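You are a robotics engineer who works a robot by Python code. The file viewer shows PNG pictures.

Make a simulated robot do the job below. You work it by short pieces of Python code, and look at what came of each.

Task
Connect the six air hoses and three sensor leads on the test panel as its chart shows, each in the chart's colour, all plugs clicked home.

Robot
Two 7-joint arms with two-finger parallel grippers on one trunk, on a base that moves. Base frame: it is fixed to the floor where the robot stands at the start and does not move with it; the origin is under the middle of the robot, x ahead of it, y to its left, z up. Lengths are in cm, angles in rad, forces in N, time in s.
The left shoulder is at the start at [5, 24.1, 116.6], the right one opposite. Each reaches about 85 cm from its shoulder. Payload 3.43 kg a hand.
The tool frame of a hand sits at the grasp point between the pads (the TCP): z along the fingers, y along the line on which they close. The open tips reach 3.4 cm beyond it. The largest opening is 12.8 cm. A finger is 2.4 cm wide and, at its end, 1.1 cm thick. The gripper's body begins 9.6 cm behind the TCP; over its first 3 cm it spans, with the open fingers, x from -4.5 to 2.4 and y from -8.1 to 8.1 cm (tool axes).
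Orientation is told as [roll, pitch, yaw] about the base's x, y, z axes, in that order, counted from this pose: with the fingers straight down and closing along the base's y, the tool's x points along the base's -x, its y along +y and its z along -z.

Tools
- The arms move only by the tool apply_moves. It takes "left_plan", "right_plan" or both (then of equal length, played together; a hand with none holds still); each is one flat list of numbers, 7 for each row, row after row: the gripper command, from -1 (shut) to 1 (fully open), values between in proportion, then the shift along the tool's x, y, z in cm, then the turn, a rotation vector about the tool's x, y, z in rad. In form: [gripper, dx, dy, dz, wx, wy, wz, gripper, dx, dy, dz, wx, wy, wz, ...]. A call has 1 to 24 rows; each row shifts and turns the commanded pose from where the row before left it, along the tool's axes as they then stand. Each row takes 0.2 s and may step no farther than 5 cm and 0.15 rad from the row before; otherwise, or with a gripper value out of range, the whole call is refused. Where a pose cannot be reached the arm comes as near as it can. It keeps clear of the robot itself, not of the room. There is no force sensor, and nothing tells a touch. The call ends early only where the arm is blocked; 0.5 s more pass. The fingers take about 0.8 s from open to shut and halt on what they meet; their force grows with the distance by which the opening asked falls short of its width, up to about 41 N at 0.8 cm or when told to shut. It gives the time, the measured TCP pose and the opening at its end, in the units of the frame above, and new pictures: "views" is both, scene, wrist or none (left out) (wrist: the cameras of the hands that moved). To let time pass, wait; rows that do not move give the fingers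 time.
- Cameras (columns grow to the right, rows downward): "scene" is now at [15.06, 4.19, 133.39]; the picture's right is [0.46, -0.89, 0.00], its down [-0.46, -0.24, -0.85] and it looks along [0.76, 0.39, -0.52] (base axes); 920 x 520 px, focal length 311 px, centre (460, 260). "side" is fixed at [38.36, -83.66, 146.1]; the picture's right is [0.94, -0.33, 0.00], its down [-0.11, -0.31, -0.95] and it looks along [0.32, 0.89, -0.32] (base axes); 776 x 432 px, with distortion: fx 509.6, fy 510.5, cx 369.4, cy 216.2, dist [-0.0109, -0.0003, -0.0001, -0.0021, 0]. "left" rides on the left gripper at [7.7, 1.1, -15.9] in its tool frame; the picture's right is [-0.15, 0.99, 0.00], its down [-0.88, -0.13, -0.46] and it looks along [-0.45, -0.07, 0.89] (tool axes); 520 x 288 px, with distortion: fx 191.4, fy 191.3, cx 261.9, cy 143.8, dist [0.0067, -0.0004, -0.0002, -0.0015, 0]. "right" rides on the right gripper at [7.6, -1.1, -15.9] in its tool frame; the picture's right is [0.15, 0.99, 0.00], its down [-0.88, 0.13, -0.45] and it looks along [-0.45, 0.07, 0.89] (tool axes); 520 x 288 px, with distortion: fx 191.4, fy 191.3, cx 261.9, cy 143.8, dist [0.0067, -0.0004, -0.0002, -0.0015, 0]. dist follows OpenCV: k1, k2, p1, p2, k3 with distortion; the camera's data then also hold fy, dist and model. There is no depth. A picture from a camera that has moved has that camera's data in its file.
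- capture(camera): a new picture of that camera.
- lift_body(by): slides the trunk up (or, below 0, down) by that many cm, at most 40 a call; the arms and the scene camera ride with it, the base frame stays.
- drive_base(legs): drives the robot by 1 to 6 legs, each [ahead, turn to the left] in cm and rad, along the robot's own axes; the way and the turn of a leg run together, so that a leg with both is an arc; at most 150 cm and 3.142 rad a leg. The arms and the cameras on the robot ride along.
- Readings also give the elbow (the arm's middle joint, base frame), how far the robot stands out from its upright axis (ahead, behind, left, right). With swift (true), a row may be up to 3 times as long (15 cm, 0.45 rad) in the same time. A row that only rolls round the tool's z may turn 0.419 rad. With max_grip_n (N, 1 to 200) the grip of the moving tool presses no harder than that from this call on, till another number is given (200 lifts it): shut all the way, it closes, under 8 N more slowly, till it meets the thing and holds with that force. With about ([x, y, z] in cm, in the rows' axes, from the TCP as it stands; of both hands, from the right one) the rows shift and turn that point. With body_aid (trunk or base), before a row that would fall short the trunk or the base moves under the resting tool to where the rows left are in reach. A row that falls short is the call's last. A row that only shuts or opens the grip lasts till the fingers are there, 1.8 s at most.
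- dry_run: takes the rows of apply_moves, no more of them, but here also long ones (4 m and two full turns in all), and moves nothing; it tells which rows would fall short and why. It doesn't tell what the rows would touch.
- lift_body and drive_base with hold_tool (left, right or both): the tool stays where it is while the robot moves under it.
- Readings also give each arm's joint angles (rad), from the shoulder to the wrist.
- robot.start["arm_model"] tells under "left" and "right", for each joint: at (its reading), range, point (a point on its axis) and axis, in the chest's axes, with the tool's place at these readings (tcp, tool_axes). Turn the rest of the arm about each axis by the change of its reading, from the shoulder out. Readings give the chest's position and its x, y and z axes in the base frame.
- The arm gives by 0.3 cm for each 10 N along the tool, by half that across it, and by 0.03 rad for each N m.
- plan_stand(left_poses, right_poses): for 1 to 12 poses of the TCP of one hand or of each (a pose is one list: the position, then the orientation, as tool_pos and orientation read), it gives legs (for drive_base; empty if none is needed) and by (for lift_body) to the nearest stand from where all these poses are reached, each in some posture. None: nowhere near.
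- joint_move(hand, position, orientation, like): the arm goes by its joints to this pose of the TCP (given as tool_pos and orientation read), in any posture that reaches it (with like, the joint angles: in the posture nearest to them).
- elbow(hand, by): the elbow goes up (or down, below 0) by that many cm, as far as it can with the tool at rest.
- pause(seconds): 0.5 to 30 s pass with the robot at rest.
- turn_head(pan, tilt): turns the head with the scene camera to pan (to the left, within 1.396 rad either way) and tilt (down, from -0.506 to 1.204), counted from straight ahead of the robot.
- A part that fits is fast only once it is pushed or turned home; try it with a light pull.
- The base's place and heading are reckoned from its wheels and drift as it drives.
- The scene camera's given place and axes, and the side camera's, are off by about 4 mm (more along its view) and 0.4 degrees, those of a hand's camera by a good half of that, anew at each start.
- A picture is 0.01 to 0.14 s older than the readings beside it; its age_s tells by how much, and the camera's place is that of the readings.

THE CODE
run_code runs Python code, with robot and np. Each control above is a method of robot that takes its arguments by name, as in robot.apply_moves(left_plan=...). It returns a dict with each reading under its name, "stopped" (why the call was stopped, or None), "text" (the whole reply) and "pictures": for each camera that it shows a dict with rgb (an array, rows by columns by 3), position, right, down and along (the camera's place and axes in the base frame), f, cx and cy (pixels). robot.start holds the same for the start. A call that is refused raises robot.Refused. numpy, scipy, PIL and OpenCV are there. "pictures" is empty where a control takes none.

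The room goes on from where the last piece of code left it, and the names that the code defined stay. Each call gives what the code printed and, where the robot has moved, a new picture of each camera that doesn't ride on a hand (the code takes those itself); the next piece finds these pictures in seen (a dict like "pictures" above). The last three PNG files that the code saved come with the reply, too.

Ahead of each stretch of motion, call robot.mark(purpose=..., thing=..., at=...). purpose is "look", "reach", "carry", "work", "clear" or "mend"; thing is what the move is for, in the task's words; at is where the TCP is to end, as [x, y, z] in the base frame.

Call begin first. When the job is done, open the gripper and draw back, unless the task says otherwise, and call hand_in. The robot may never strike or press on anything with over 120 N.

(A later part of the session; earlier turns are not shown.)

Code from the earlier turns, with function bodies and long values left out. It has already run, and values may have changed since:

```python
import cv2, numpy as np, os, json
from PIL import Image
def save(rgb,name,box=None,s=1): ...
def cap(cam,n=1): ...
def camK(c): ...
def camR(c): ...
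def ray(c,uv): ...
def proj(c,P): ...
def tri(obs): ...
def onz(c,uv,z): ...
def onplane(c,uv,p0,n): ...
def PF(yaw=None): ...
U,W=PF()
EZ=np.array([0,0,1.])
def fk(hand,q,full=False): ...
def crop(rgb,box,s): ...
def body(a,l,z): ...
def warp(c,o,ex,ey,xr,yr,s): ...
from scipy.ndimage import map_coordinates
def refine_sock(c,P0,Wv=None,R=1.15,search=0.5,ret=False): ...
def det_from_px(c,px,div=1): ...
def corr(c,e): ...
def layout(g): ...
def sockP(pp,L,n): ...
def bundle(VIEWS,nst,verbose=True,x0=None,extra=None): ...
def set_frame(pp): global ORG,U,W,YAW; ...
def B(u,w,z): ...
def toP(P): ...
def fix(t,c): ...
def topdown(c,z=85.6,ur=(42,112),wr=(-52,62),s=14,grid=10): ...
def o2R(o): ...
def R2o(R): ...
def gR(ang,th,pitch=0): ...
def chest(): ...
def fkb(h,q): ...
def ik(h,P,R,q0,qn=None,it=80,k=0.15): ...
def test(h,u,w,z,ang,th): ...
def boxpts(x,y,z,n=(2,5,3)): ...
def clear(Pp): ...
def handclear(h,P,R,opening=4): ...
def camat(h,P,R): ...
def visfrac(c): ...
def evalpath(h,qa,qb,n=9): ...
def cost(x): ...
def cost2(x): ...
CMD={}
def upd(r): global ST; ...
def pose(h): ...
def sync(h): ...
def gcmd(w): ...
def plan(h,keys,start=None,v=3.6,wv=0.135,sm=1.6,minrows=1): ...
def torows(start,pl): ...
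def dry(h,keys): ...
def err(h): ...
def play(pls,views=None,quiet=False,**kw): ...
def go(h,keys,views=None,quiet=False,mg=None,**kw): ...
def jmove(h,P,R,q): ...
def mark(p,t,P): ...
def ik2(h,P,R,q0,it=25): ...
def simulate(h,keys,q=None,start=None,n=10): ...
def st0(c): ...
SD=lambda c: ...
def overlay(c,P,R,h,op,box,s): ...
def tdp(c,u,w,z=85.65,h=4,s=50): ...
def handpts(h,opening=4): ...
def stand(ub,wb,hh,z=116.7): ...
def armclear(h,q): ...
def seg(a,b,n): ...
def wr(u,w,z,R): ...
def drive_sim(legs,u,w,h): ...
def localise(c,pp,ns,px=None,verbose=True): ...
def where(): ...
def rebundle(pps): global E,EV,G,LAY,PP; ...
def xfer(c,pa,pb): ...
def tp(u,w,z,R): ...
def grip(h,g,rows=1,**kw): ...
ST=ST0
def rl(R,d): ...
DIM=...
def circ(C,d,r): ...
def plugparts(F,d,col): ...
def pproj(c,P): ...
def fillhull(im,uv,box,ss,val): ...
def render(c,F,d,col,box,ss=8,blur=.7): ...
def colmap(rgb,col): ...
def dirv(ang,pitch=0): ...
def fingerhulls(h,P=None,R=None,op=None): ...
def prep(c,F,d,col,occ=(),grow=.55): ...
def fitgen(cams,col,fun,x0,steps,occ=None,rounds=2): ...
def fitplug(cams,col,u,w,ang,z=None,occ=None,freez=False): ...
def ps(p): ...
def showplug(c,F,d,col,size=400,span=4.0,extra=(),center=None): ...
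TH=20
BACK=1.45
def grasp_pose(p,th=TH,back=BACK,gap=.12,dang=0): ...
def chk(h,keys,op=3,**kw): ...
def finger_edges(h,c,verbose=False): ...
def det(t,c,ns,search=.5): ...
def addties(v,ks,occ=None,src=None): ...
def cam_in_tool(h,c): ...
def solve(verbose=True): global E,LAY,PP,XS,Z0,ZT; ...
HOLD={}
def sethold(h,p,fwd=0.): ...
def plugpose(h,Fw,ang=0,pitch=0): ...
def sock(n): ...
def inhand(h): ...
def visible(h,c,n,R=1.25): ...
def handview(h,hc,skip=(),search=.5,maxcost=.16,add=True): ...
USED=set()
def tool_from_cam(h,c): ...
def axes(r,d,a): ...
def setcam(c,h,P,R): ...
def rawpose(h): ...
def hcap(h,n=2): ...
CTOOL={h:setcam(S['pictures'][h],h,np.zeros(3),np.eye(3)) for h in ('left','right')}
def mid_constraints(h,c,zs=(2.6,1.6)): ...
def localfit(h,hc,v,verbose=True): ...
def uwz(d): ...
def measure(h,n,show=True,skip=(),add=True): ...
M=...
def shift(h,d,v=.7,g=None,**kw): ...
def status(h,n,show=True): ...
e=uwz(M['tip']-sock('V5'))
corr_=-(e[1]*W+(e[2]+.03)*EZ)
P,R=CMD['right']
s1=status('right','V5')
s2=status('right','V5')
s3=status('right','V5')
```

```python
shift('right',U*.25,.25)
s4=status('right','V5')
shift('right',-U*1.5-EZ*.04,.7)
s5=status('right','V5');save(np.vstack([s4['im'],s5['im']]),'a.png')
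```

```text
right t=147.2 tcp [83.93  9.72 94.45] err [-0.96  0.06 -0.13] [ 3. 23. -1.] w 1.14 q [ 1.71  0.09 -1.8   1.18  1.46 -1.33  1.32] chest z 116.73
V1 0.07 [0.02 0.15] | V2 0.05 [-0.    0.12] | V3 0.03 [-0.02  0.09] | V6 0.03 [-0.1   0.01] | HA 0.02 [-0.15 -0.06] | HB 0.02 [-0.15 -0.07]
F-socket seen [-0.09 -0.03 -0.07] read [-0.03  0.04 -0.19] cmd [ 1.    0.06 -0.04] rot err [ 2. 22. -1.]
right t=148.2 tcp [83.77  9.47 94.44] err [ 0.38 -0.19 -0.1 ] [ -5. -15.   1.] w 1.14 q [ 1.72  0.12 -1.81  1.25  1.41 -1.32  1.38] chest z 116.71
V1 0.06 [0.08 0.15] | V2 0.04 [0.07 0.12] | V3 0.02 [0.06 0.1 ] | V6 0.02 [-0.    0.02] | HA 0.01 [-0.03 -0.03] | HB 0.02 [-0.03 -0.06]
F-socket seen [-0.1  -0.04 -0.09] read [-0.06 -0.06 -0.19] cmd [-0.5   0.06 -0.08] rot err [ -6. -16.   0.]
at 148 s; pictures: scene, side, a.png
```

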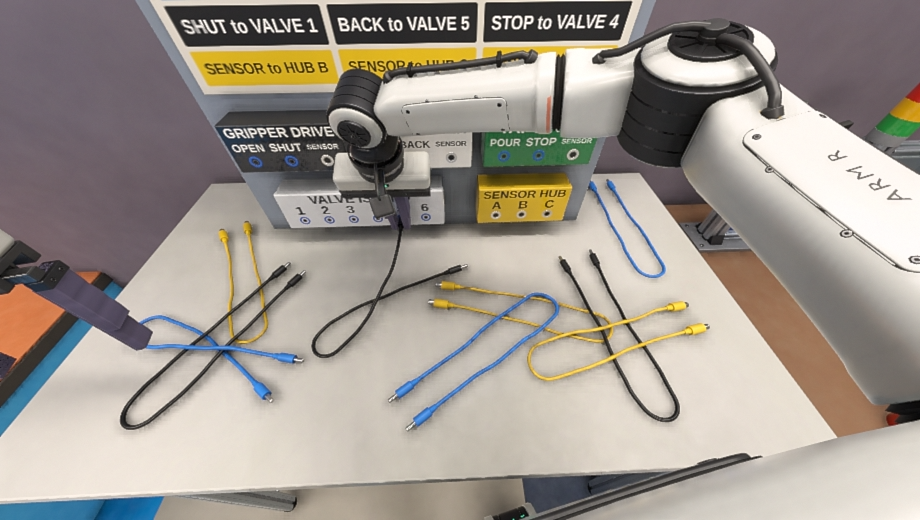

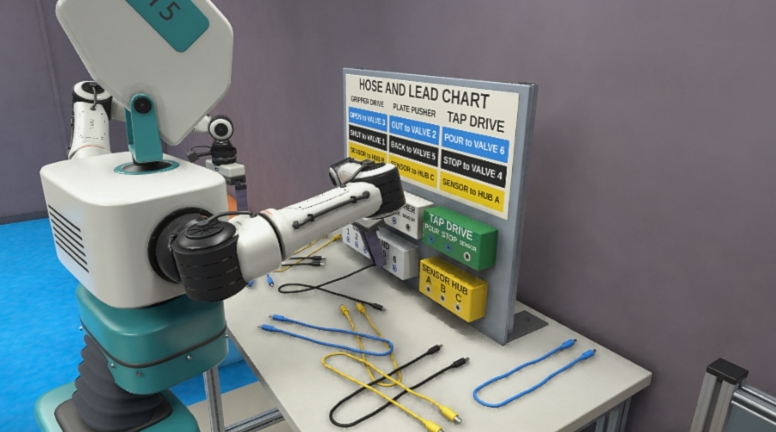

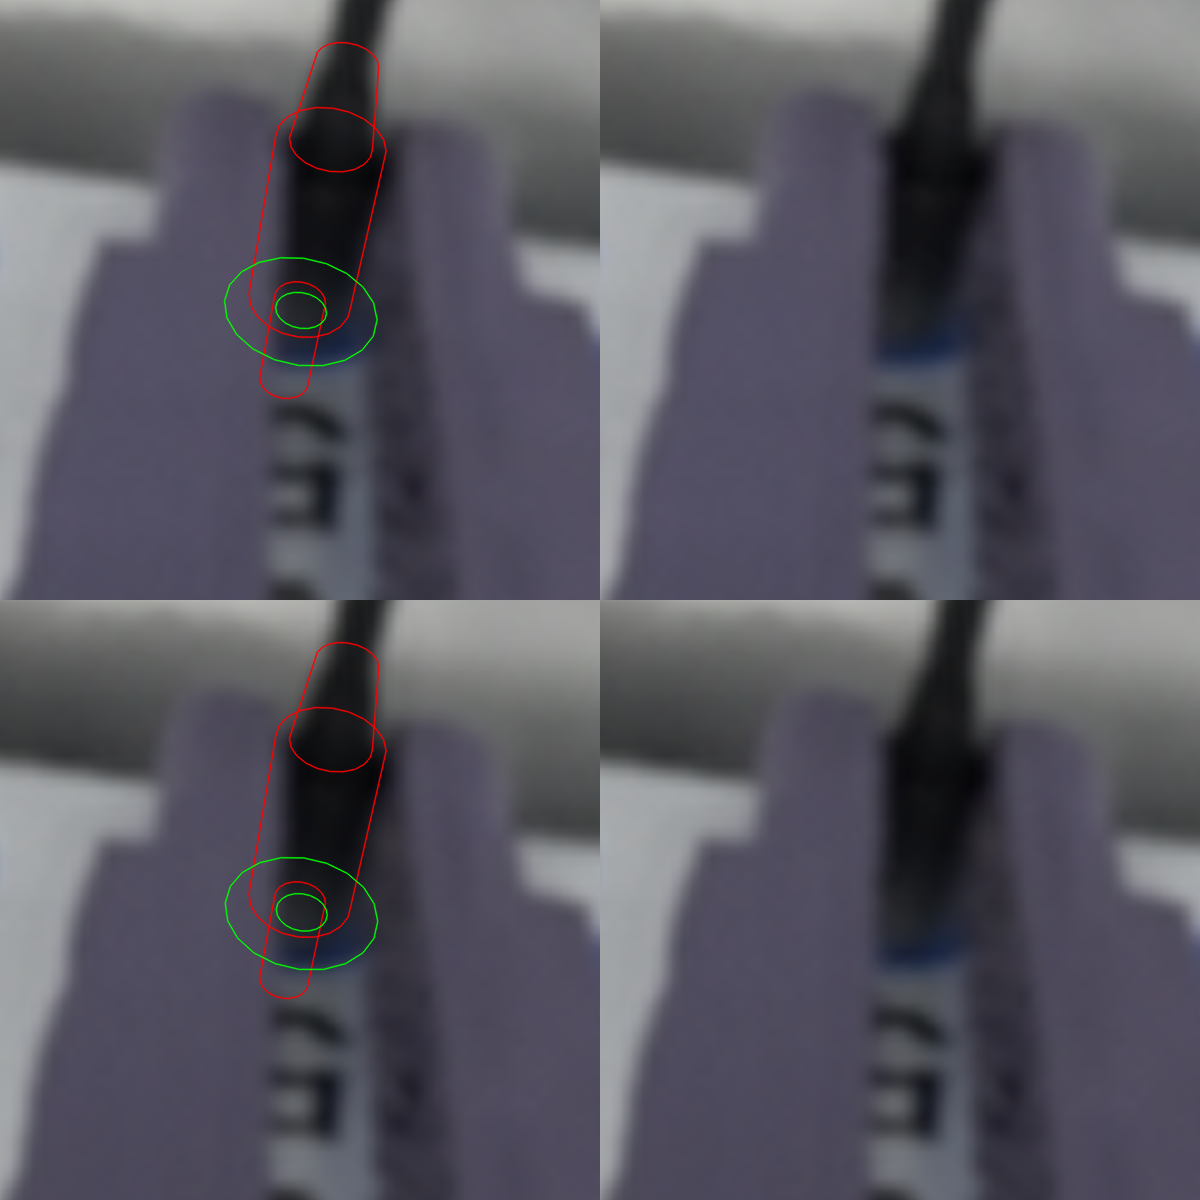

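```python
USED.add('V5');solve()
def ptest(h,n,th,q0=None):
    R=gR(0,th);P=sock(n)-U*(1.45-1.0)-3.4*R[:,2]
    q,mm,em=simulate(h,[(P,R)],q0,None if q0 is None else fkb(h,q0)[:2]);print(n,th,q,'%.2f %.2f'%(mm,em),'arm %.1f'%armclear(h,q));return P,R
for n,th in (('V4',20),('V3',20),('V3',28),('V2',28),('V2',33),('V2',38)):
    P,R=ptest('right',n,th);print(robot.dry_run(right_plan=torows(CMD['right'],[(P,R,0)]))['text'][:120])
```

```text
Z0 91.49(0.10) ZT 84.92(0.10) panel [83.142, 25.6593, 0.2401] [0.0738, 0.0632, 0.0018]
[[ 0.06 -0.2   0.24  3.97 -2.2   2.54]
 [ 0.07  0.33  0.6  -3.25 -2.46 -2.87]
 [-0.   -0.    0.    0.    0.    0.  ]
 [-0.22 -0.03 -0.25 -5.07  1.19 -2.53]]
rms/sigma [0.5, 0.8, 0.5, 0.4, 0.5, 0.5, 0.4, 0.6, 0.6, 0.3, 0.7, 0.3] [-0.2  0.1 -0.7 -0.   0.  -0.1  0.1 -0.6 -0.9 -0.9 -0.9 -0.9  0.2  1.1]
right [-0.03 -0.01 -0.02  0.25 -0.81  0.06]
right [ 0.01  0.03 -0.01 -0.15 -0.65 -1.24]
right [-0.02 -0.   -0.02 -0.16  0.68  1.56]
V4 20 [ 1.67 -0.07 -1.75  0.94  1.43 -1.36  1.26] 0.33 0.00 arm 6.6
every row is in reach
V3 20 [ 1.62 -0.28 -1.7   0.62  1.4  -1.37  1.14] 0.12 0.00 arm 6.6
every row is in reach
V3 28 [ 1.63 -0.21 -1.75  0.87  1.26 -1.34  1.36] 0.19 0.00 arm 9.0
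every row is in reach
V2 28 [ 1.58 -0.4  -1.7   0.45  1.25 -1.31  1.19] 0.00 4.33 arm 6.6
right hand would fall short: row 1 (row 1: the arm would meet the robot's body; short by 2.8 cm and 0.035 rad; no clear 
V2 33 [ 1.58 -0.4  -1.74  0.63  1.16 -1.31  1.33] 0.00 0.00 arm 10.6
right hand would fall short: row 1 (row 1: the arm would meet the robot's body; short by 2.2 cm and 0.035 rad; no clear 
V2 38 [ 1.58 -0.37 -1.77  0.75  1.05 -1.31  1.45] 0.03 0.00 arm 12.2
right hand would fall short: row 1 (row 1: the arm would meet the robot's body; short by 1.8 cm and 0.035 rad; no clear
at 148 s; pictures: scene, side
```

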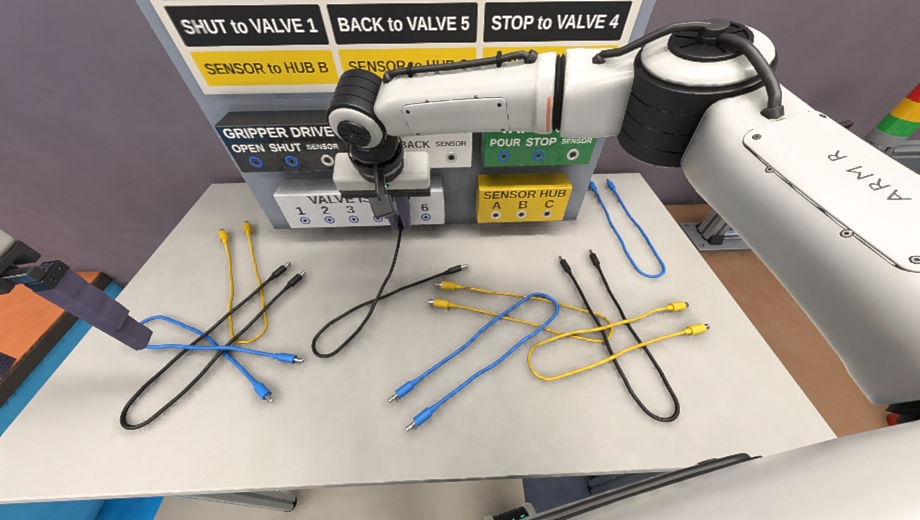

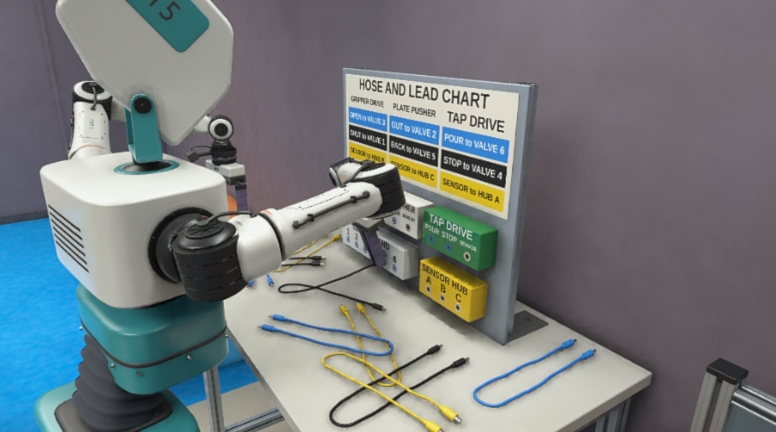

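```python
OPEN={'b':2.8,'k':2.8,'y':3.1}
def look_plug(col,u,w,ang,cam=None,show='p.png'):
    c=fix('scene',cap('scene',2)) if cam is None else cam
    p=fitplug([c],col,u,w,ang);print('scene',ps(p))
    if show: save(showplug(c,p['F'],p['d'],col,500,5),show)
    return p
def release_keys(h,up=6.5):
    P,R=CMD[h];return [(P+U*.3-R[:,2]*2,R,None,1.8),(P-R[:,2]*up,R,None,3)]
def approach(h,p,via,name,th=TH,release=None,dang=0,pre=4.5,op=None,back=BACK,run=True):
    "optionally let go of the plug in hand, then go to above plug p and measure it with the hand camera"
    Pg,Rg=grasp_pose(p,th,back,dang=dang);op=op or OPEN[p['col']];g=gcmd(op)
    keys=(release_keys(h) if release else [])+[(k[0],k[1],g,*k[2:]) for k in via]+[(Pg-pre*Rg[:,2],Rg,g)]
    if not chk(h,keys,op) or not run: return None
    if release:
        mark('clear',release,keys[1][0]);grip(h,gcmd(op),quiet=True)
    mark('reach',name,Pg);go(h,keys)
    hc=hcap(h);c=fix(h,hc);p2=fitplug([c],p['col'],p['u'],p['w'],p['ang'],occ=[fingerhulls(h)]);print('hand ',ps(p2),'diff',uwz(p2['F']-p['F']))
    big=np.array(Image.fromarray(hc['rgb']).resize((1300,720),Image.BICUBIC))
    save(np.vstack([big,np.hstack([showplug(c,q['F'],q['d'],p['col'],650,4.5) for q in (p,p2)])]),'p.png')
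    p2['hc']=hc;p2['th']=th;p2['dang']=dang;p2['back']=back;p2['name']=name;p2['scene']=p;return p2
def tpa(u,w,z,ang,th=TH): return tp(u,w,z,gR(ang,th))
p=look_plug('b',56.2,7.6,125)
pb=approach('right',p,[tpa(70,9,99,45),tpa(61,7,96,100)],'blue air hose',release='black air hose')
```

```text
scene b u=56.19 w=7.54 z=85.52 ang=125.3 score=0.992
rows 21 clear 0.9 q [ 1.57  0.53 -1.63  2.05  1.71 -1.21 -0.49] margin 0.46 err 0.00
right t=153.5 tcp [57.88  5.   92.92] err [-0.01 -0.13  0.04] [-0. -2. -0.] w 2.83 q [ 1.56  0.53 -1.63  2.05  1.7  -1.2  -0.5 ] chest z 117.33
hand  b u=56.19 w=7.52 z=85.52 ang=125.8 score=0.992 diff [ 0.   -0.02  0.  ]
at 154 s; pictures: scene, side, p.png
```

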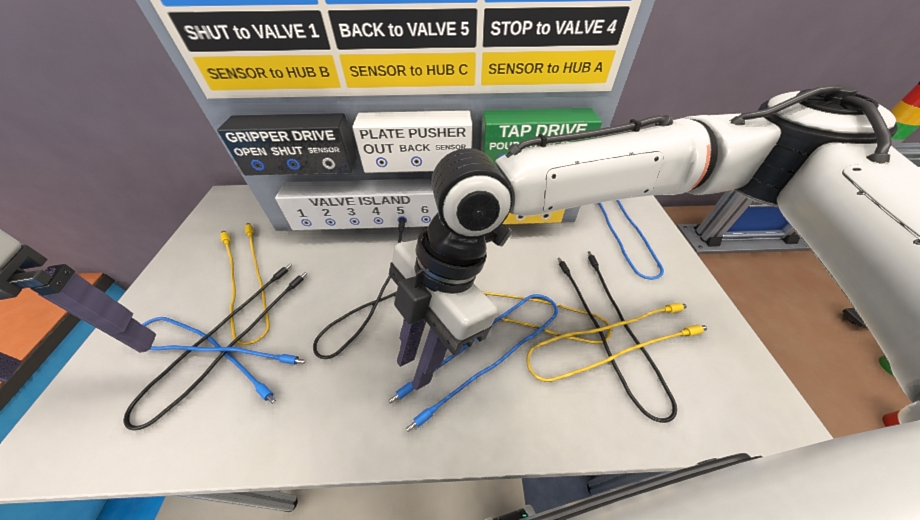

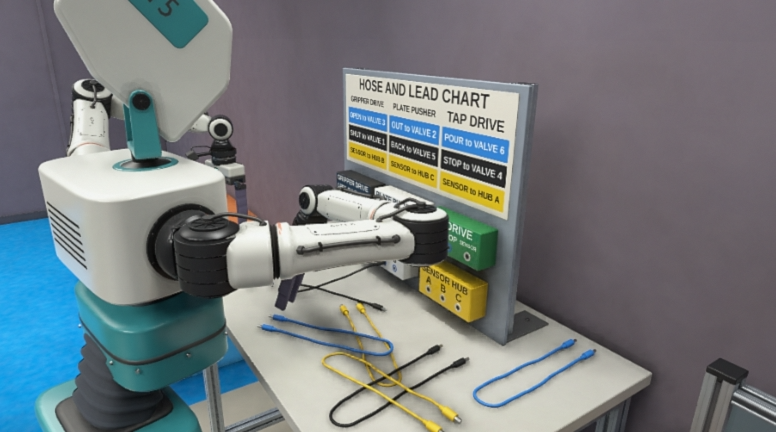

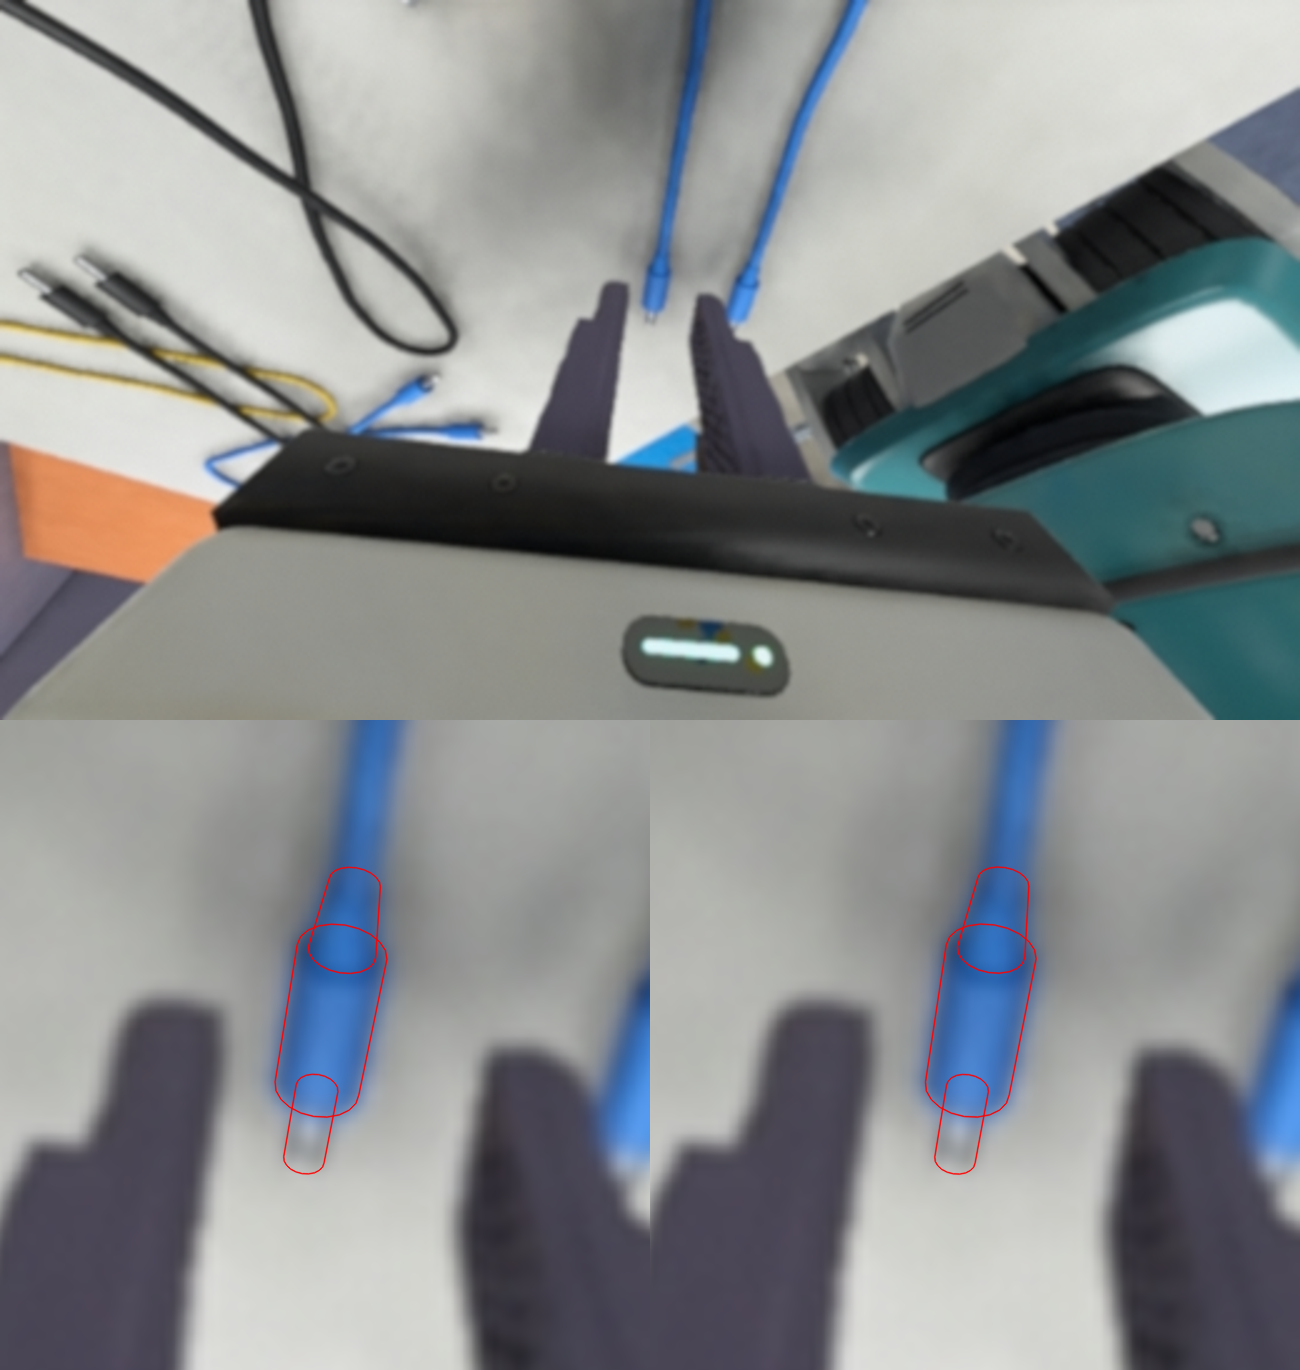

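```python
def front_edge(h,hc):
    "axial offset (cm) of the plug body's front edge from its model, seen through the finger slot"
    H=HOLD[h];ct=fix(h,CTOOL[h]);m=DIM[H['col']];up=np.cross(H['d'],[0,1,0]);up*=-np.sign(up[2]);side=-1 if h=='left' else 1
    v=colmap(hc['rgb'],H['col']);t=np.linspace(-.7,.7,57);out=[]
    for y in (.12,.25):
        A=H['F']+up*np.sqrt(m['r']**2-y*y)+[0,side*y,0];uv=proj(ct,A+t[:,None]*H['d'])
        s=map_coordinates(v,[uv[:,1]-.5,uv[:,0]-.5],order=3);dv=-np.gradient(s);w=np.maximum(dv-dv.max()*.5,0);out.append(w@t/w.sum())
    return float(np.mean(out))
def take(h,p,gap=.12,keep=True):
    Pg,Rg=grasp_pose(p,p['th'],p['back'],gap,p['dang'])
    go(h,[(Pg,Rg,None,1.7)],quiet=True);grip(h,-1)
    hc=hcap(h);P,R=pose(h);P=(P+2*Pg)/3;R=Rg
    d=dirv(p['ang']+p['dang'],p.get('pitch',0));F=p['F']-p['d']*1.2+d*1.2
    Ft=R.T@(F-P);Ft[1]=0;dt=R.T@d;dt[1]=0;dt/=np.linalg.norm(dt)
    HOLD[h]=dict(F=Ft,d=dt,col=p['col'],th=np.degrees(np.arctan2(dt[2],-dt[0])),name=p['name'])
    e=front_edge(h,hc);print('hold',Ft,'front edge %.2f'%e)
    if abs(e)<.45: HOLD[h]['F']=Ft+dt*e*.7
    c=fix(h,hc);ct=dict(fix(h,CTOOL[h]),rgb=hc['rgb'])
    save(np.hstack([showplug(ct,HOLD[h]['F'],dt,p['col'],500,3.5),showplug(ct,HOLD[h]['F']+[0,1e3,0],dt,p['col'],500,3.5,center=HOLD[h]['F']-dt*.8)]),'g.png')
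    w=ST[h+'_width'];return abs(w-(2*DIM[p['col']]['r']-.08))<.13
def carry(h,n,via,run=True,lift=3.0):
    P,R=CMD[h];pl_=DIM[HOLD[h]['col']]['pl'];k=plugpose(h,sock(n)-U*(pl_+1.0))
    keys=[(P+EZ*lift,R,None,2)]+[(*plugpose(h,B(*v[:3]),v[3]),None,*v[4:]) for v in via]+[(k[0]-U*3.5+EZ*.3,k[1],None,3),(*k,None,2)]
    if not chk(h,keys,1.3) or not run: return None
    mark('carry',HOLD[h]['name'],plugpose(h,sock(n))[0]);go(h,keys);return measure(h,n)
if take('right',pb):
    M=carry('right','V3',[(59,8,98,105),(66,13,100,50),(73,18,95,8)])
```

```text
right t=155.6 tcp [56.9   6.28 88.57] err [-0.13 -0.09 -0.08] [ 0. -5.  0.] w 1.12 q [ 1.52  0.48 -1.72  2.02  1.61 -1.12 -0.48] chest z 116.78
hold [-1.4   0.    3.82] front edge 0.23
rows 23 clear 2.9 q [ 1.61 -0.21 -1.65  0.86  1.32 -1.43  1.3 ] margin 0.19 err 0.00
right t=160.6 tcp [81.34 18.75 94.44] err [ 0.03 -0.05 -0.16] [-4.  1. -1.] w 1.11 q [ 1.69 -0.21 -1.82  0.88  1.5  -1.34  1.32] chest z 116.81
V1 0.02 [0.07 0.09] | V6 0.03 [-0.01  0.03]
local [ 0.03  0.04 -0.12 -0.6   0.37  1.63] res px 0.03
tip-socket [-1.   -0.05 -0.02] dir [1. 0. 0.] | by readings [-0.94 -0.09 -0.13] | by cmd [-1. -0.  0.]
at 161 s; pictures: scene, side, g.png, m.png
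```

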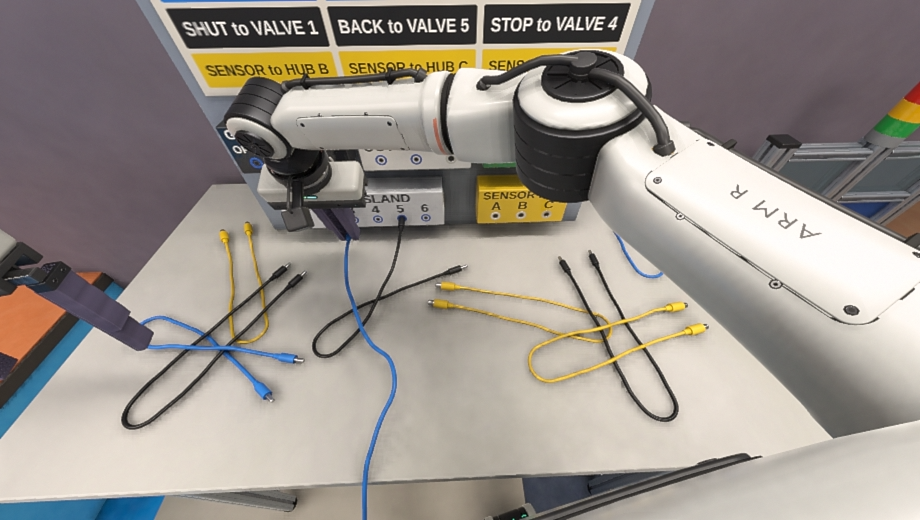

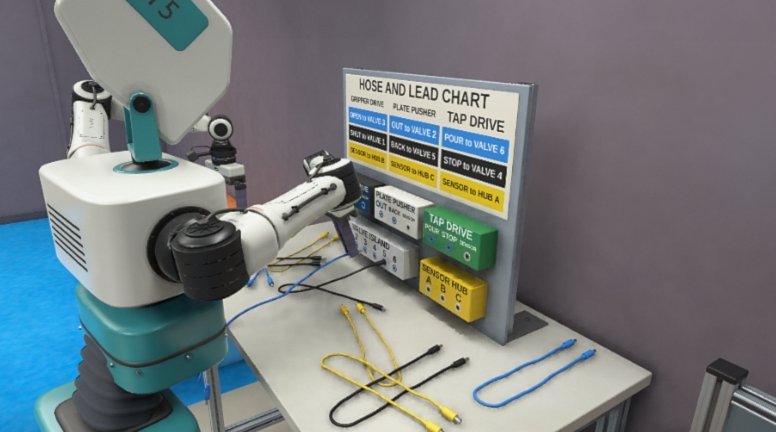

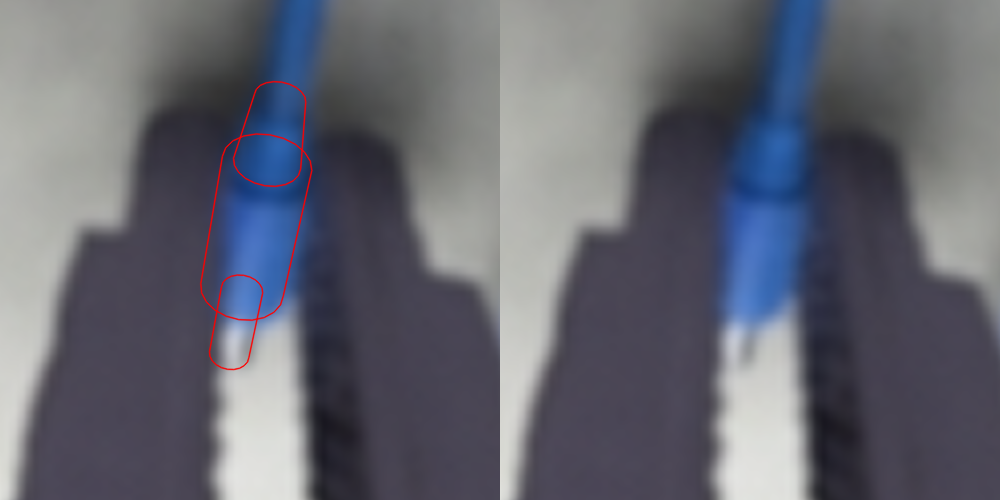

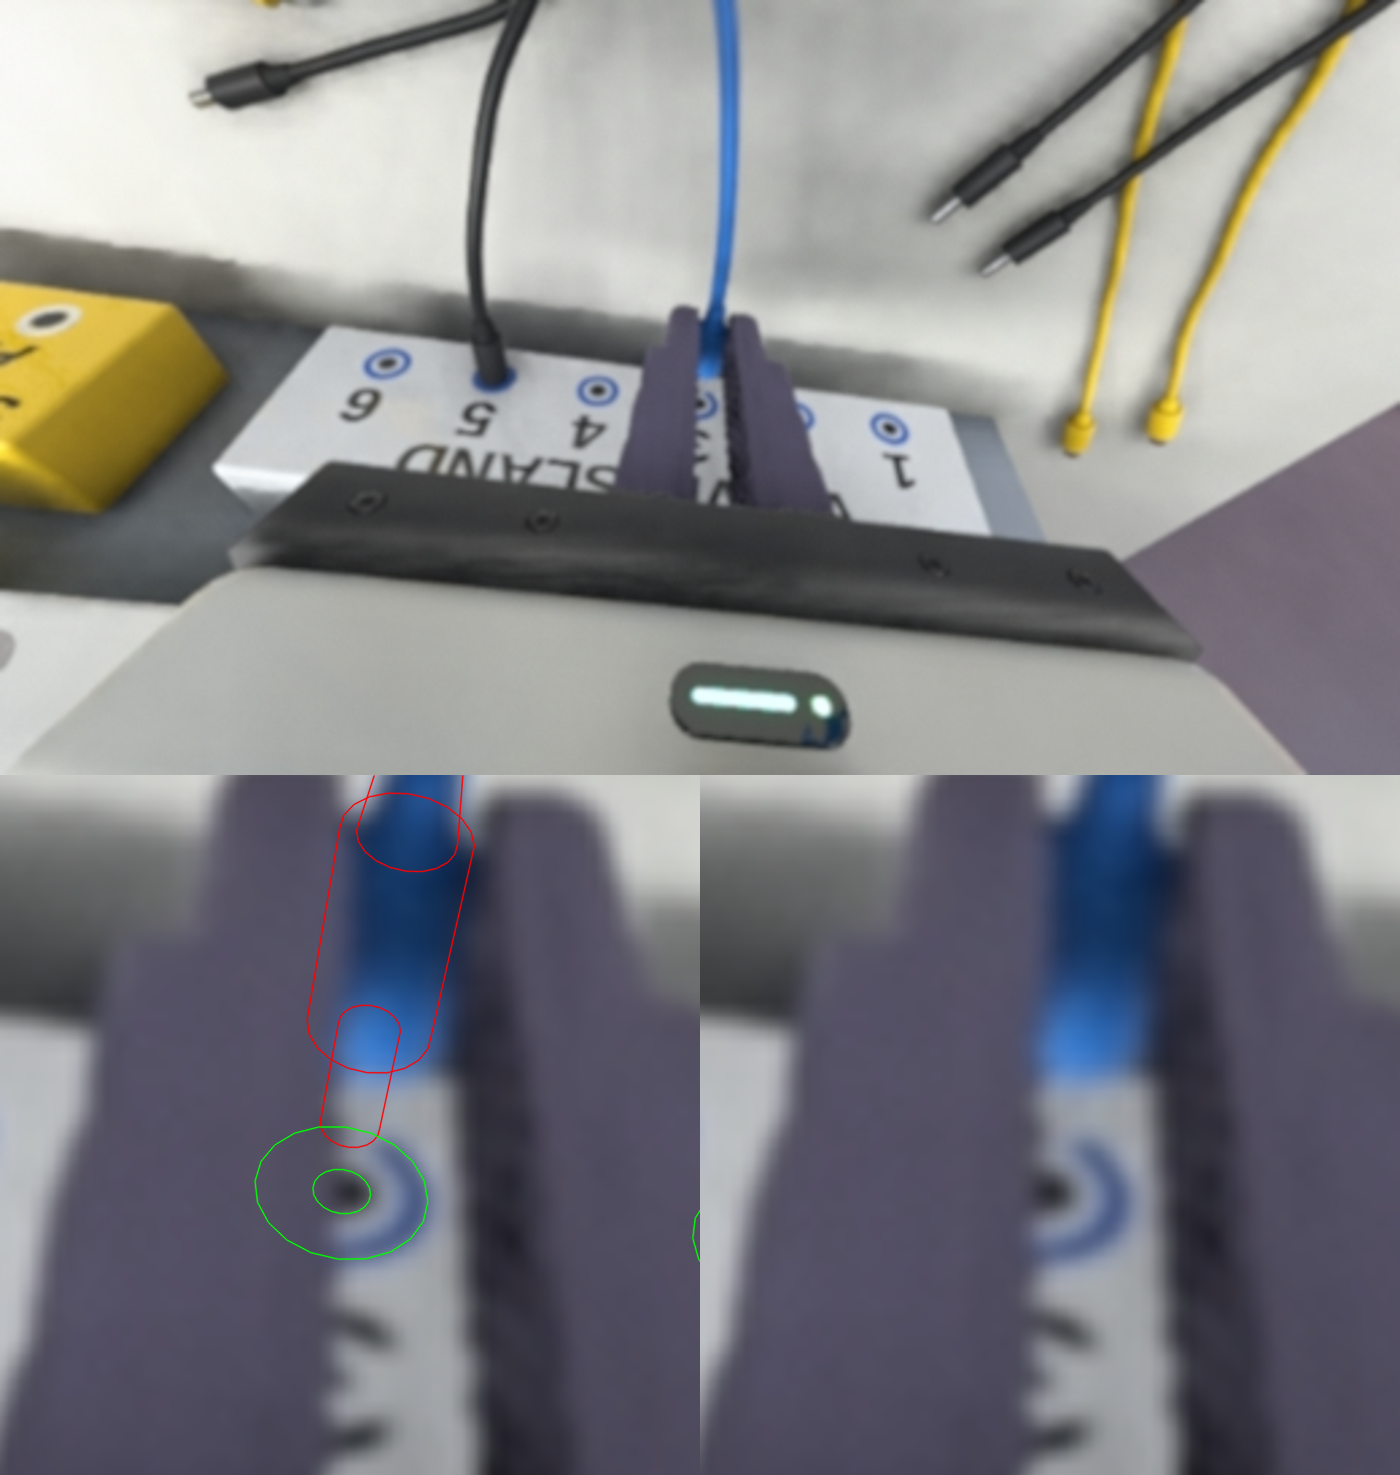

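```python
keys=[(*plugpose('right',B(80,15,97),0),None,3),(*plugpose('right',B(79,2,115),-5,12),None,3),(*plugpose('right',B(80,-10,131),-12,28),None,2.2)]
if chk('right',keys,1.3):
    mark('mend','blue air hose',keys[-1][0]);go('right',keys)
    save(topdown(fix('scene',cap('scene'))),'b.png')
```

```text
rows 20 clear 3.4 q [ 2.64  0.51 -1.85  1.69  1.67 -1.68  1.42] margin 0.22 err 0.00
right t=169.6 tcp [ 76.27  -9.31 132.35] err [ 0.11 -0.13 -0.09] [1. 1. 3.] w 1.11 q [ 2.52  0.54 -1.7   1.7   1.58 -1.79  1.44] chest z 117.03
at 170 s; pictures: scene, side, b.png
```

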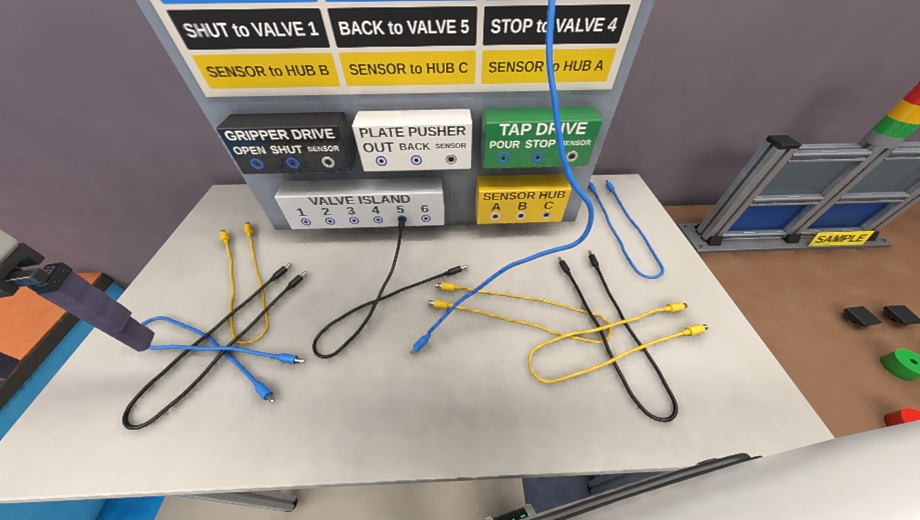

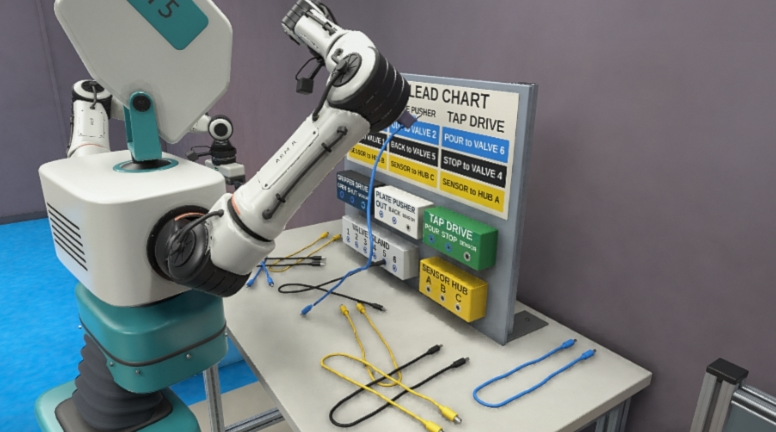

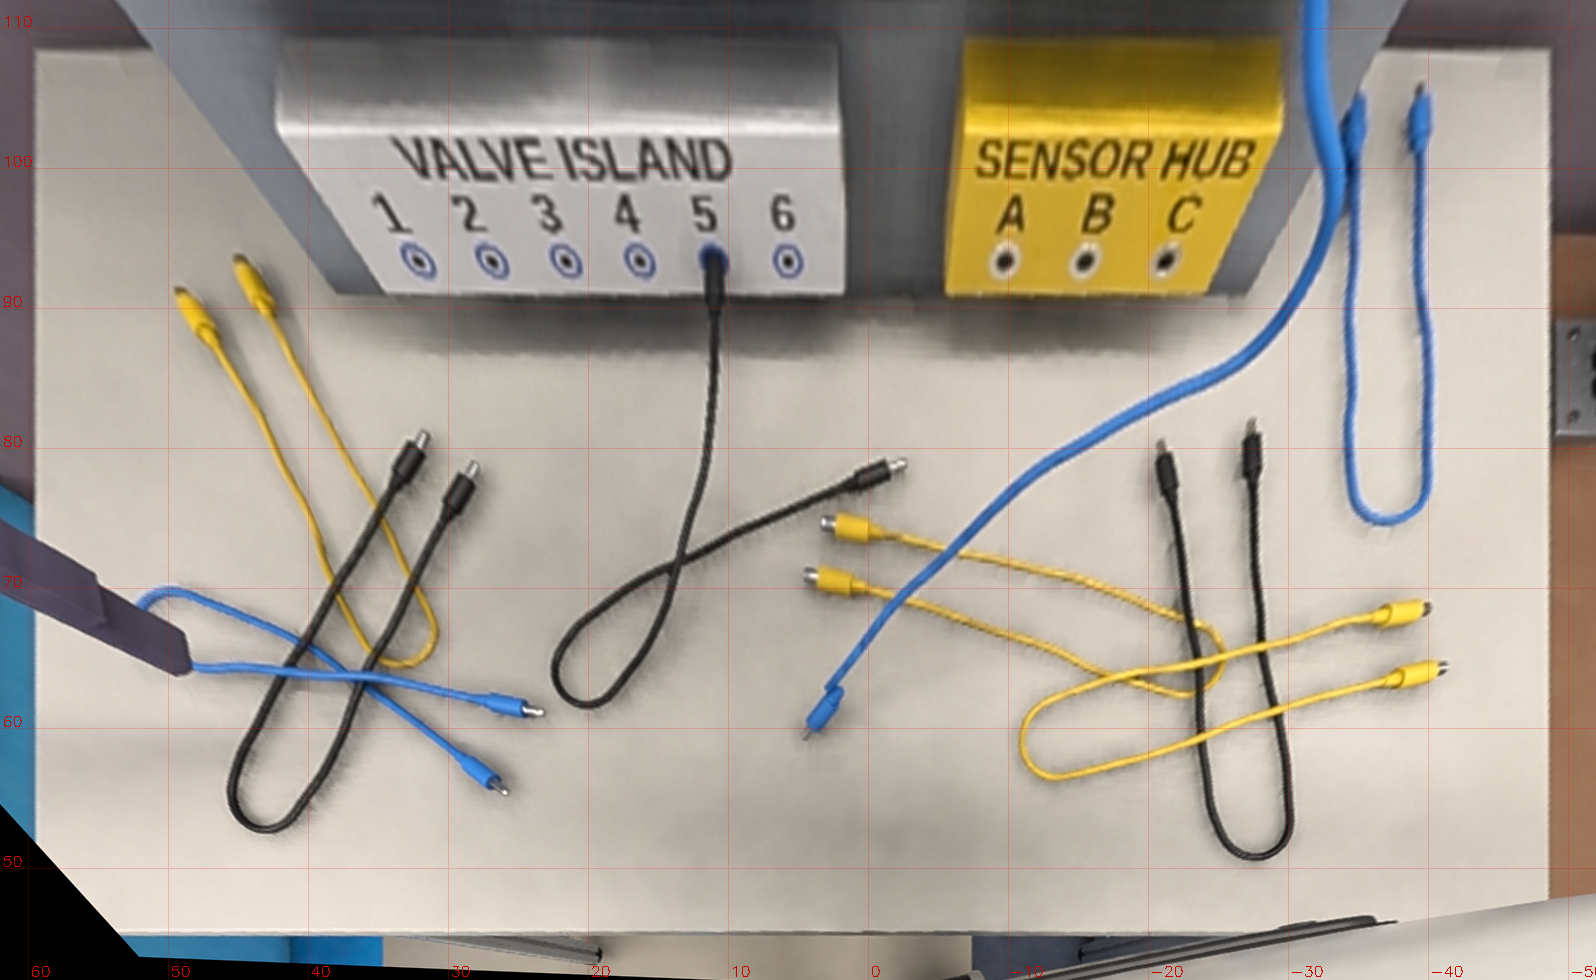

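```python
keys=[(*plugpose('right',B(74,-14,121),20,15),None,2.2),(*plugpose('right',B(70,-8,107),55,0),None,2.2)]
if chk('right',keys,1.3):
    go('right',keys,wv=.1)
    save(topdown(fix('scene',cap('scene'))),'b.png');c=hcap('right',1);save(c['rgb'],'a.png',None,2.5)
```

```text
rows 14 clear 12.1 q [ 2.22  1.01 -1.77  2.13  1.92 -1.37  0.36] margin 0.30 err 0.00
right t=175.9 tcp [ 68.23 -10.48 110.  ] err [-0.17 -0.2  -0.11] [ 5. -1. -2.] w 1.11 q [ 2.14  1.02 -1.68  2.13  1.9  -1.41  0.38] chest z 116.89
at 176 s; pictures: scene, side, b.png, a.png
```

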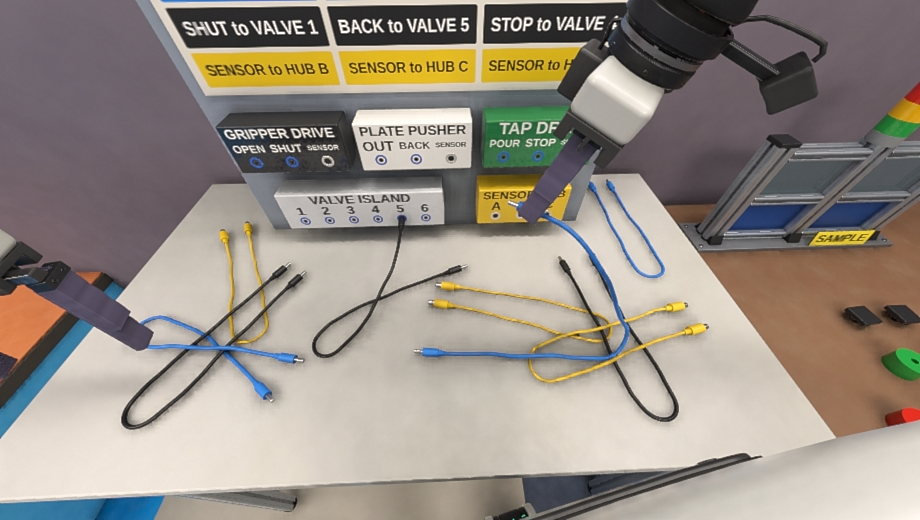

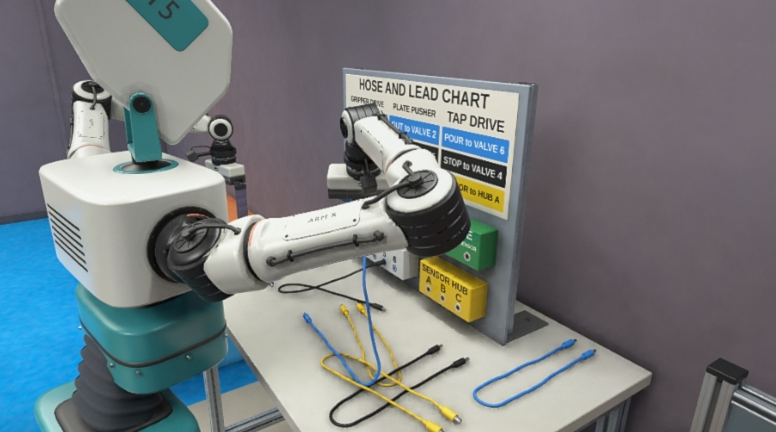

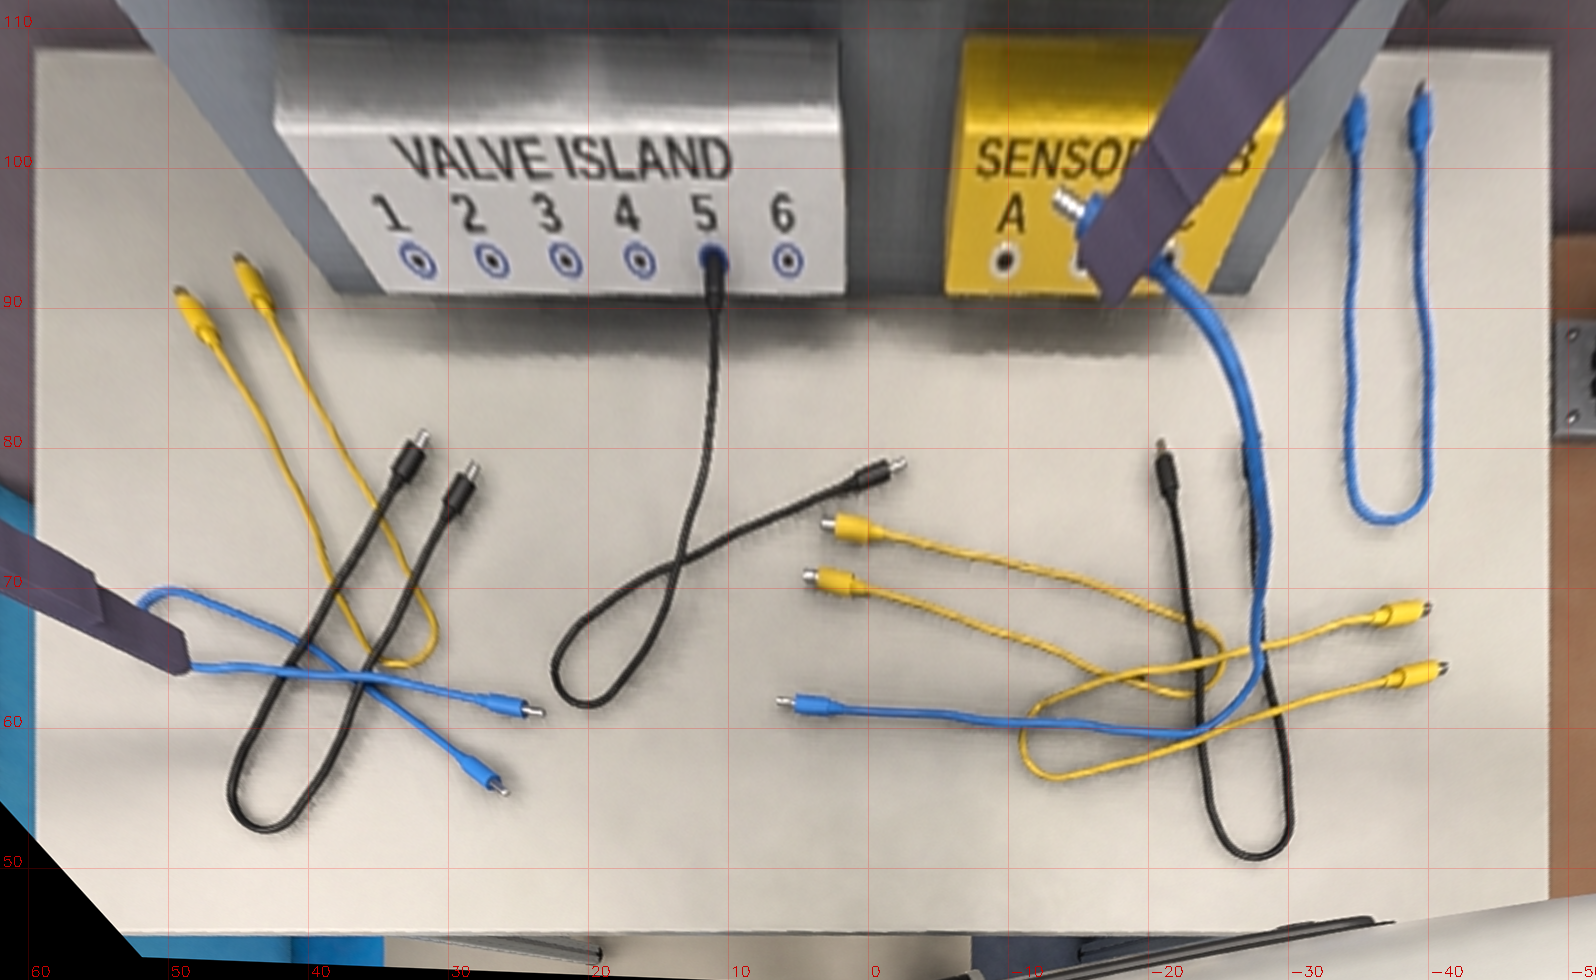

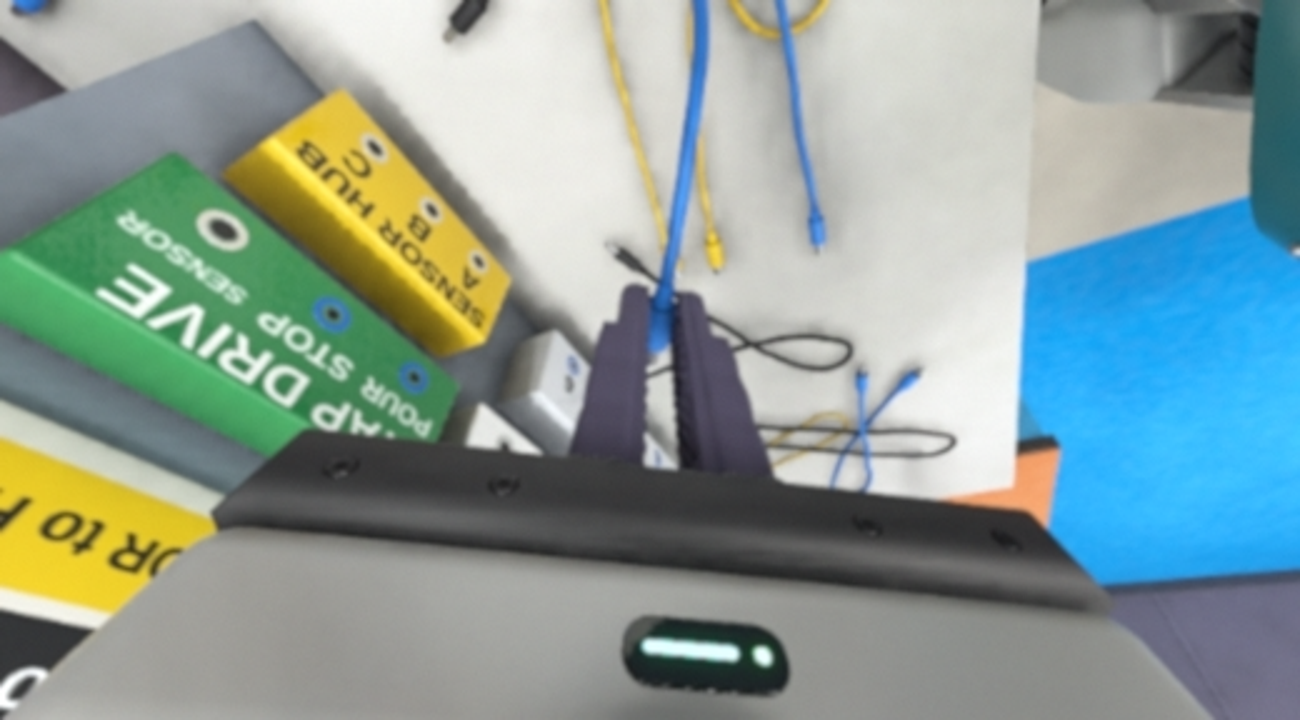

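```python
hc=hcap('right');v=handview('right',hc);solve()
F,d=inhand('right');save(showplug(fix('scene',cap('scene',2)),F,d,'b',700,4,fingerhulls('right')),'g.png')
M=carry('right','V3',[(67,3,101,48,2.6),(68,13,97,22,2.6),(75,18,94,4,2.6)],lift=0.01)
```

```text
T1 0.02 [ 0.   -0.06] | T2 0.02 [-0.   -0.07] | T3 0.01 [ 0.01 -0.08] | HA 0.01 [ 0.04 -0.13] | HB 0.02 [ 0.02 -0.11] | HC 0.01 [ 0.03 -0.14]
Z0 91.49(0.09) ZT 84.92(0.09) panel [83.1505, 25.6455, 0.2399] [0.0598, 0.053, 0.0016]
[[ 0.07 -0.2   0.25  3.96 -2.08  2.67]
 [ 0.07  0.33  0.6  -3.25 -2.32 -2.81]
 [-0.   -0.   -0.    0.   -0.    0.  ]
 [-0.24 -0.01 -0.27 -4.87  1.86 -1.25]]
rms/sigma [0.5, 0.8, 0.5, 0.4, 0.5, 0.5, 0.4, 0.6, 0.6, 0.3, 0.7, 0.2, 0.2, 0.3] [-0.3  0.2 -0.7  0.   0.1 -0.  -0.  -0.6 -0.8 -0.9 -0.8 -0.9  0.2  1.1]
right [-0.03 -0.01  0.    0.02  0.2   0.49]
right [ 0.02  0.03 -0.09 -0.5   0.19  0.53]
right [-0.01 -0.02  0.03  0.25  0.49  1.22]
rows 19 clear 2.9 q [ 1.62 -0.2  -1.66  0.88  1.33 -1.43  1.32] margin 0.20 err 0.00
right t=180.3 tcp [81.06 18.83 94.59] err [-0.25  0.03 -0.01] [-3. -2. -1.] w 1.11 q [ 1.75 -0.23 -1.92  0.89  1.61 -1.29  1.33] chest z 116.8
V1 0.02 [-0.11  0.13] | V4 0.01 [-0.07  0.12] | V6 0.03 [-0.05  0.1 ]
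local [-0.08  0.06 -0.01 -0.8  -0.57  0.62] res px 0.04
tip-socket [-1.13  0.01  0.08] dir [1. 0. 0.] | by readings [-1.19  0.09  0.01] | by cmd [-1. -0.  0.]
at 181 s; pictures: scene, side, g.png, m.png
```

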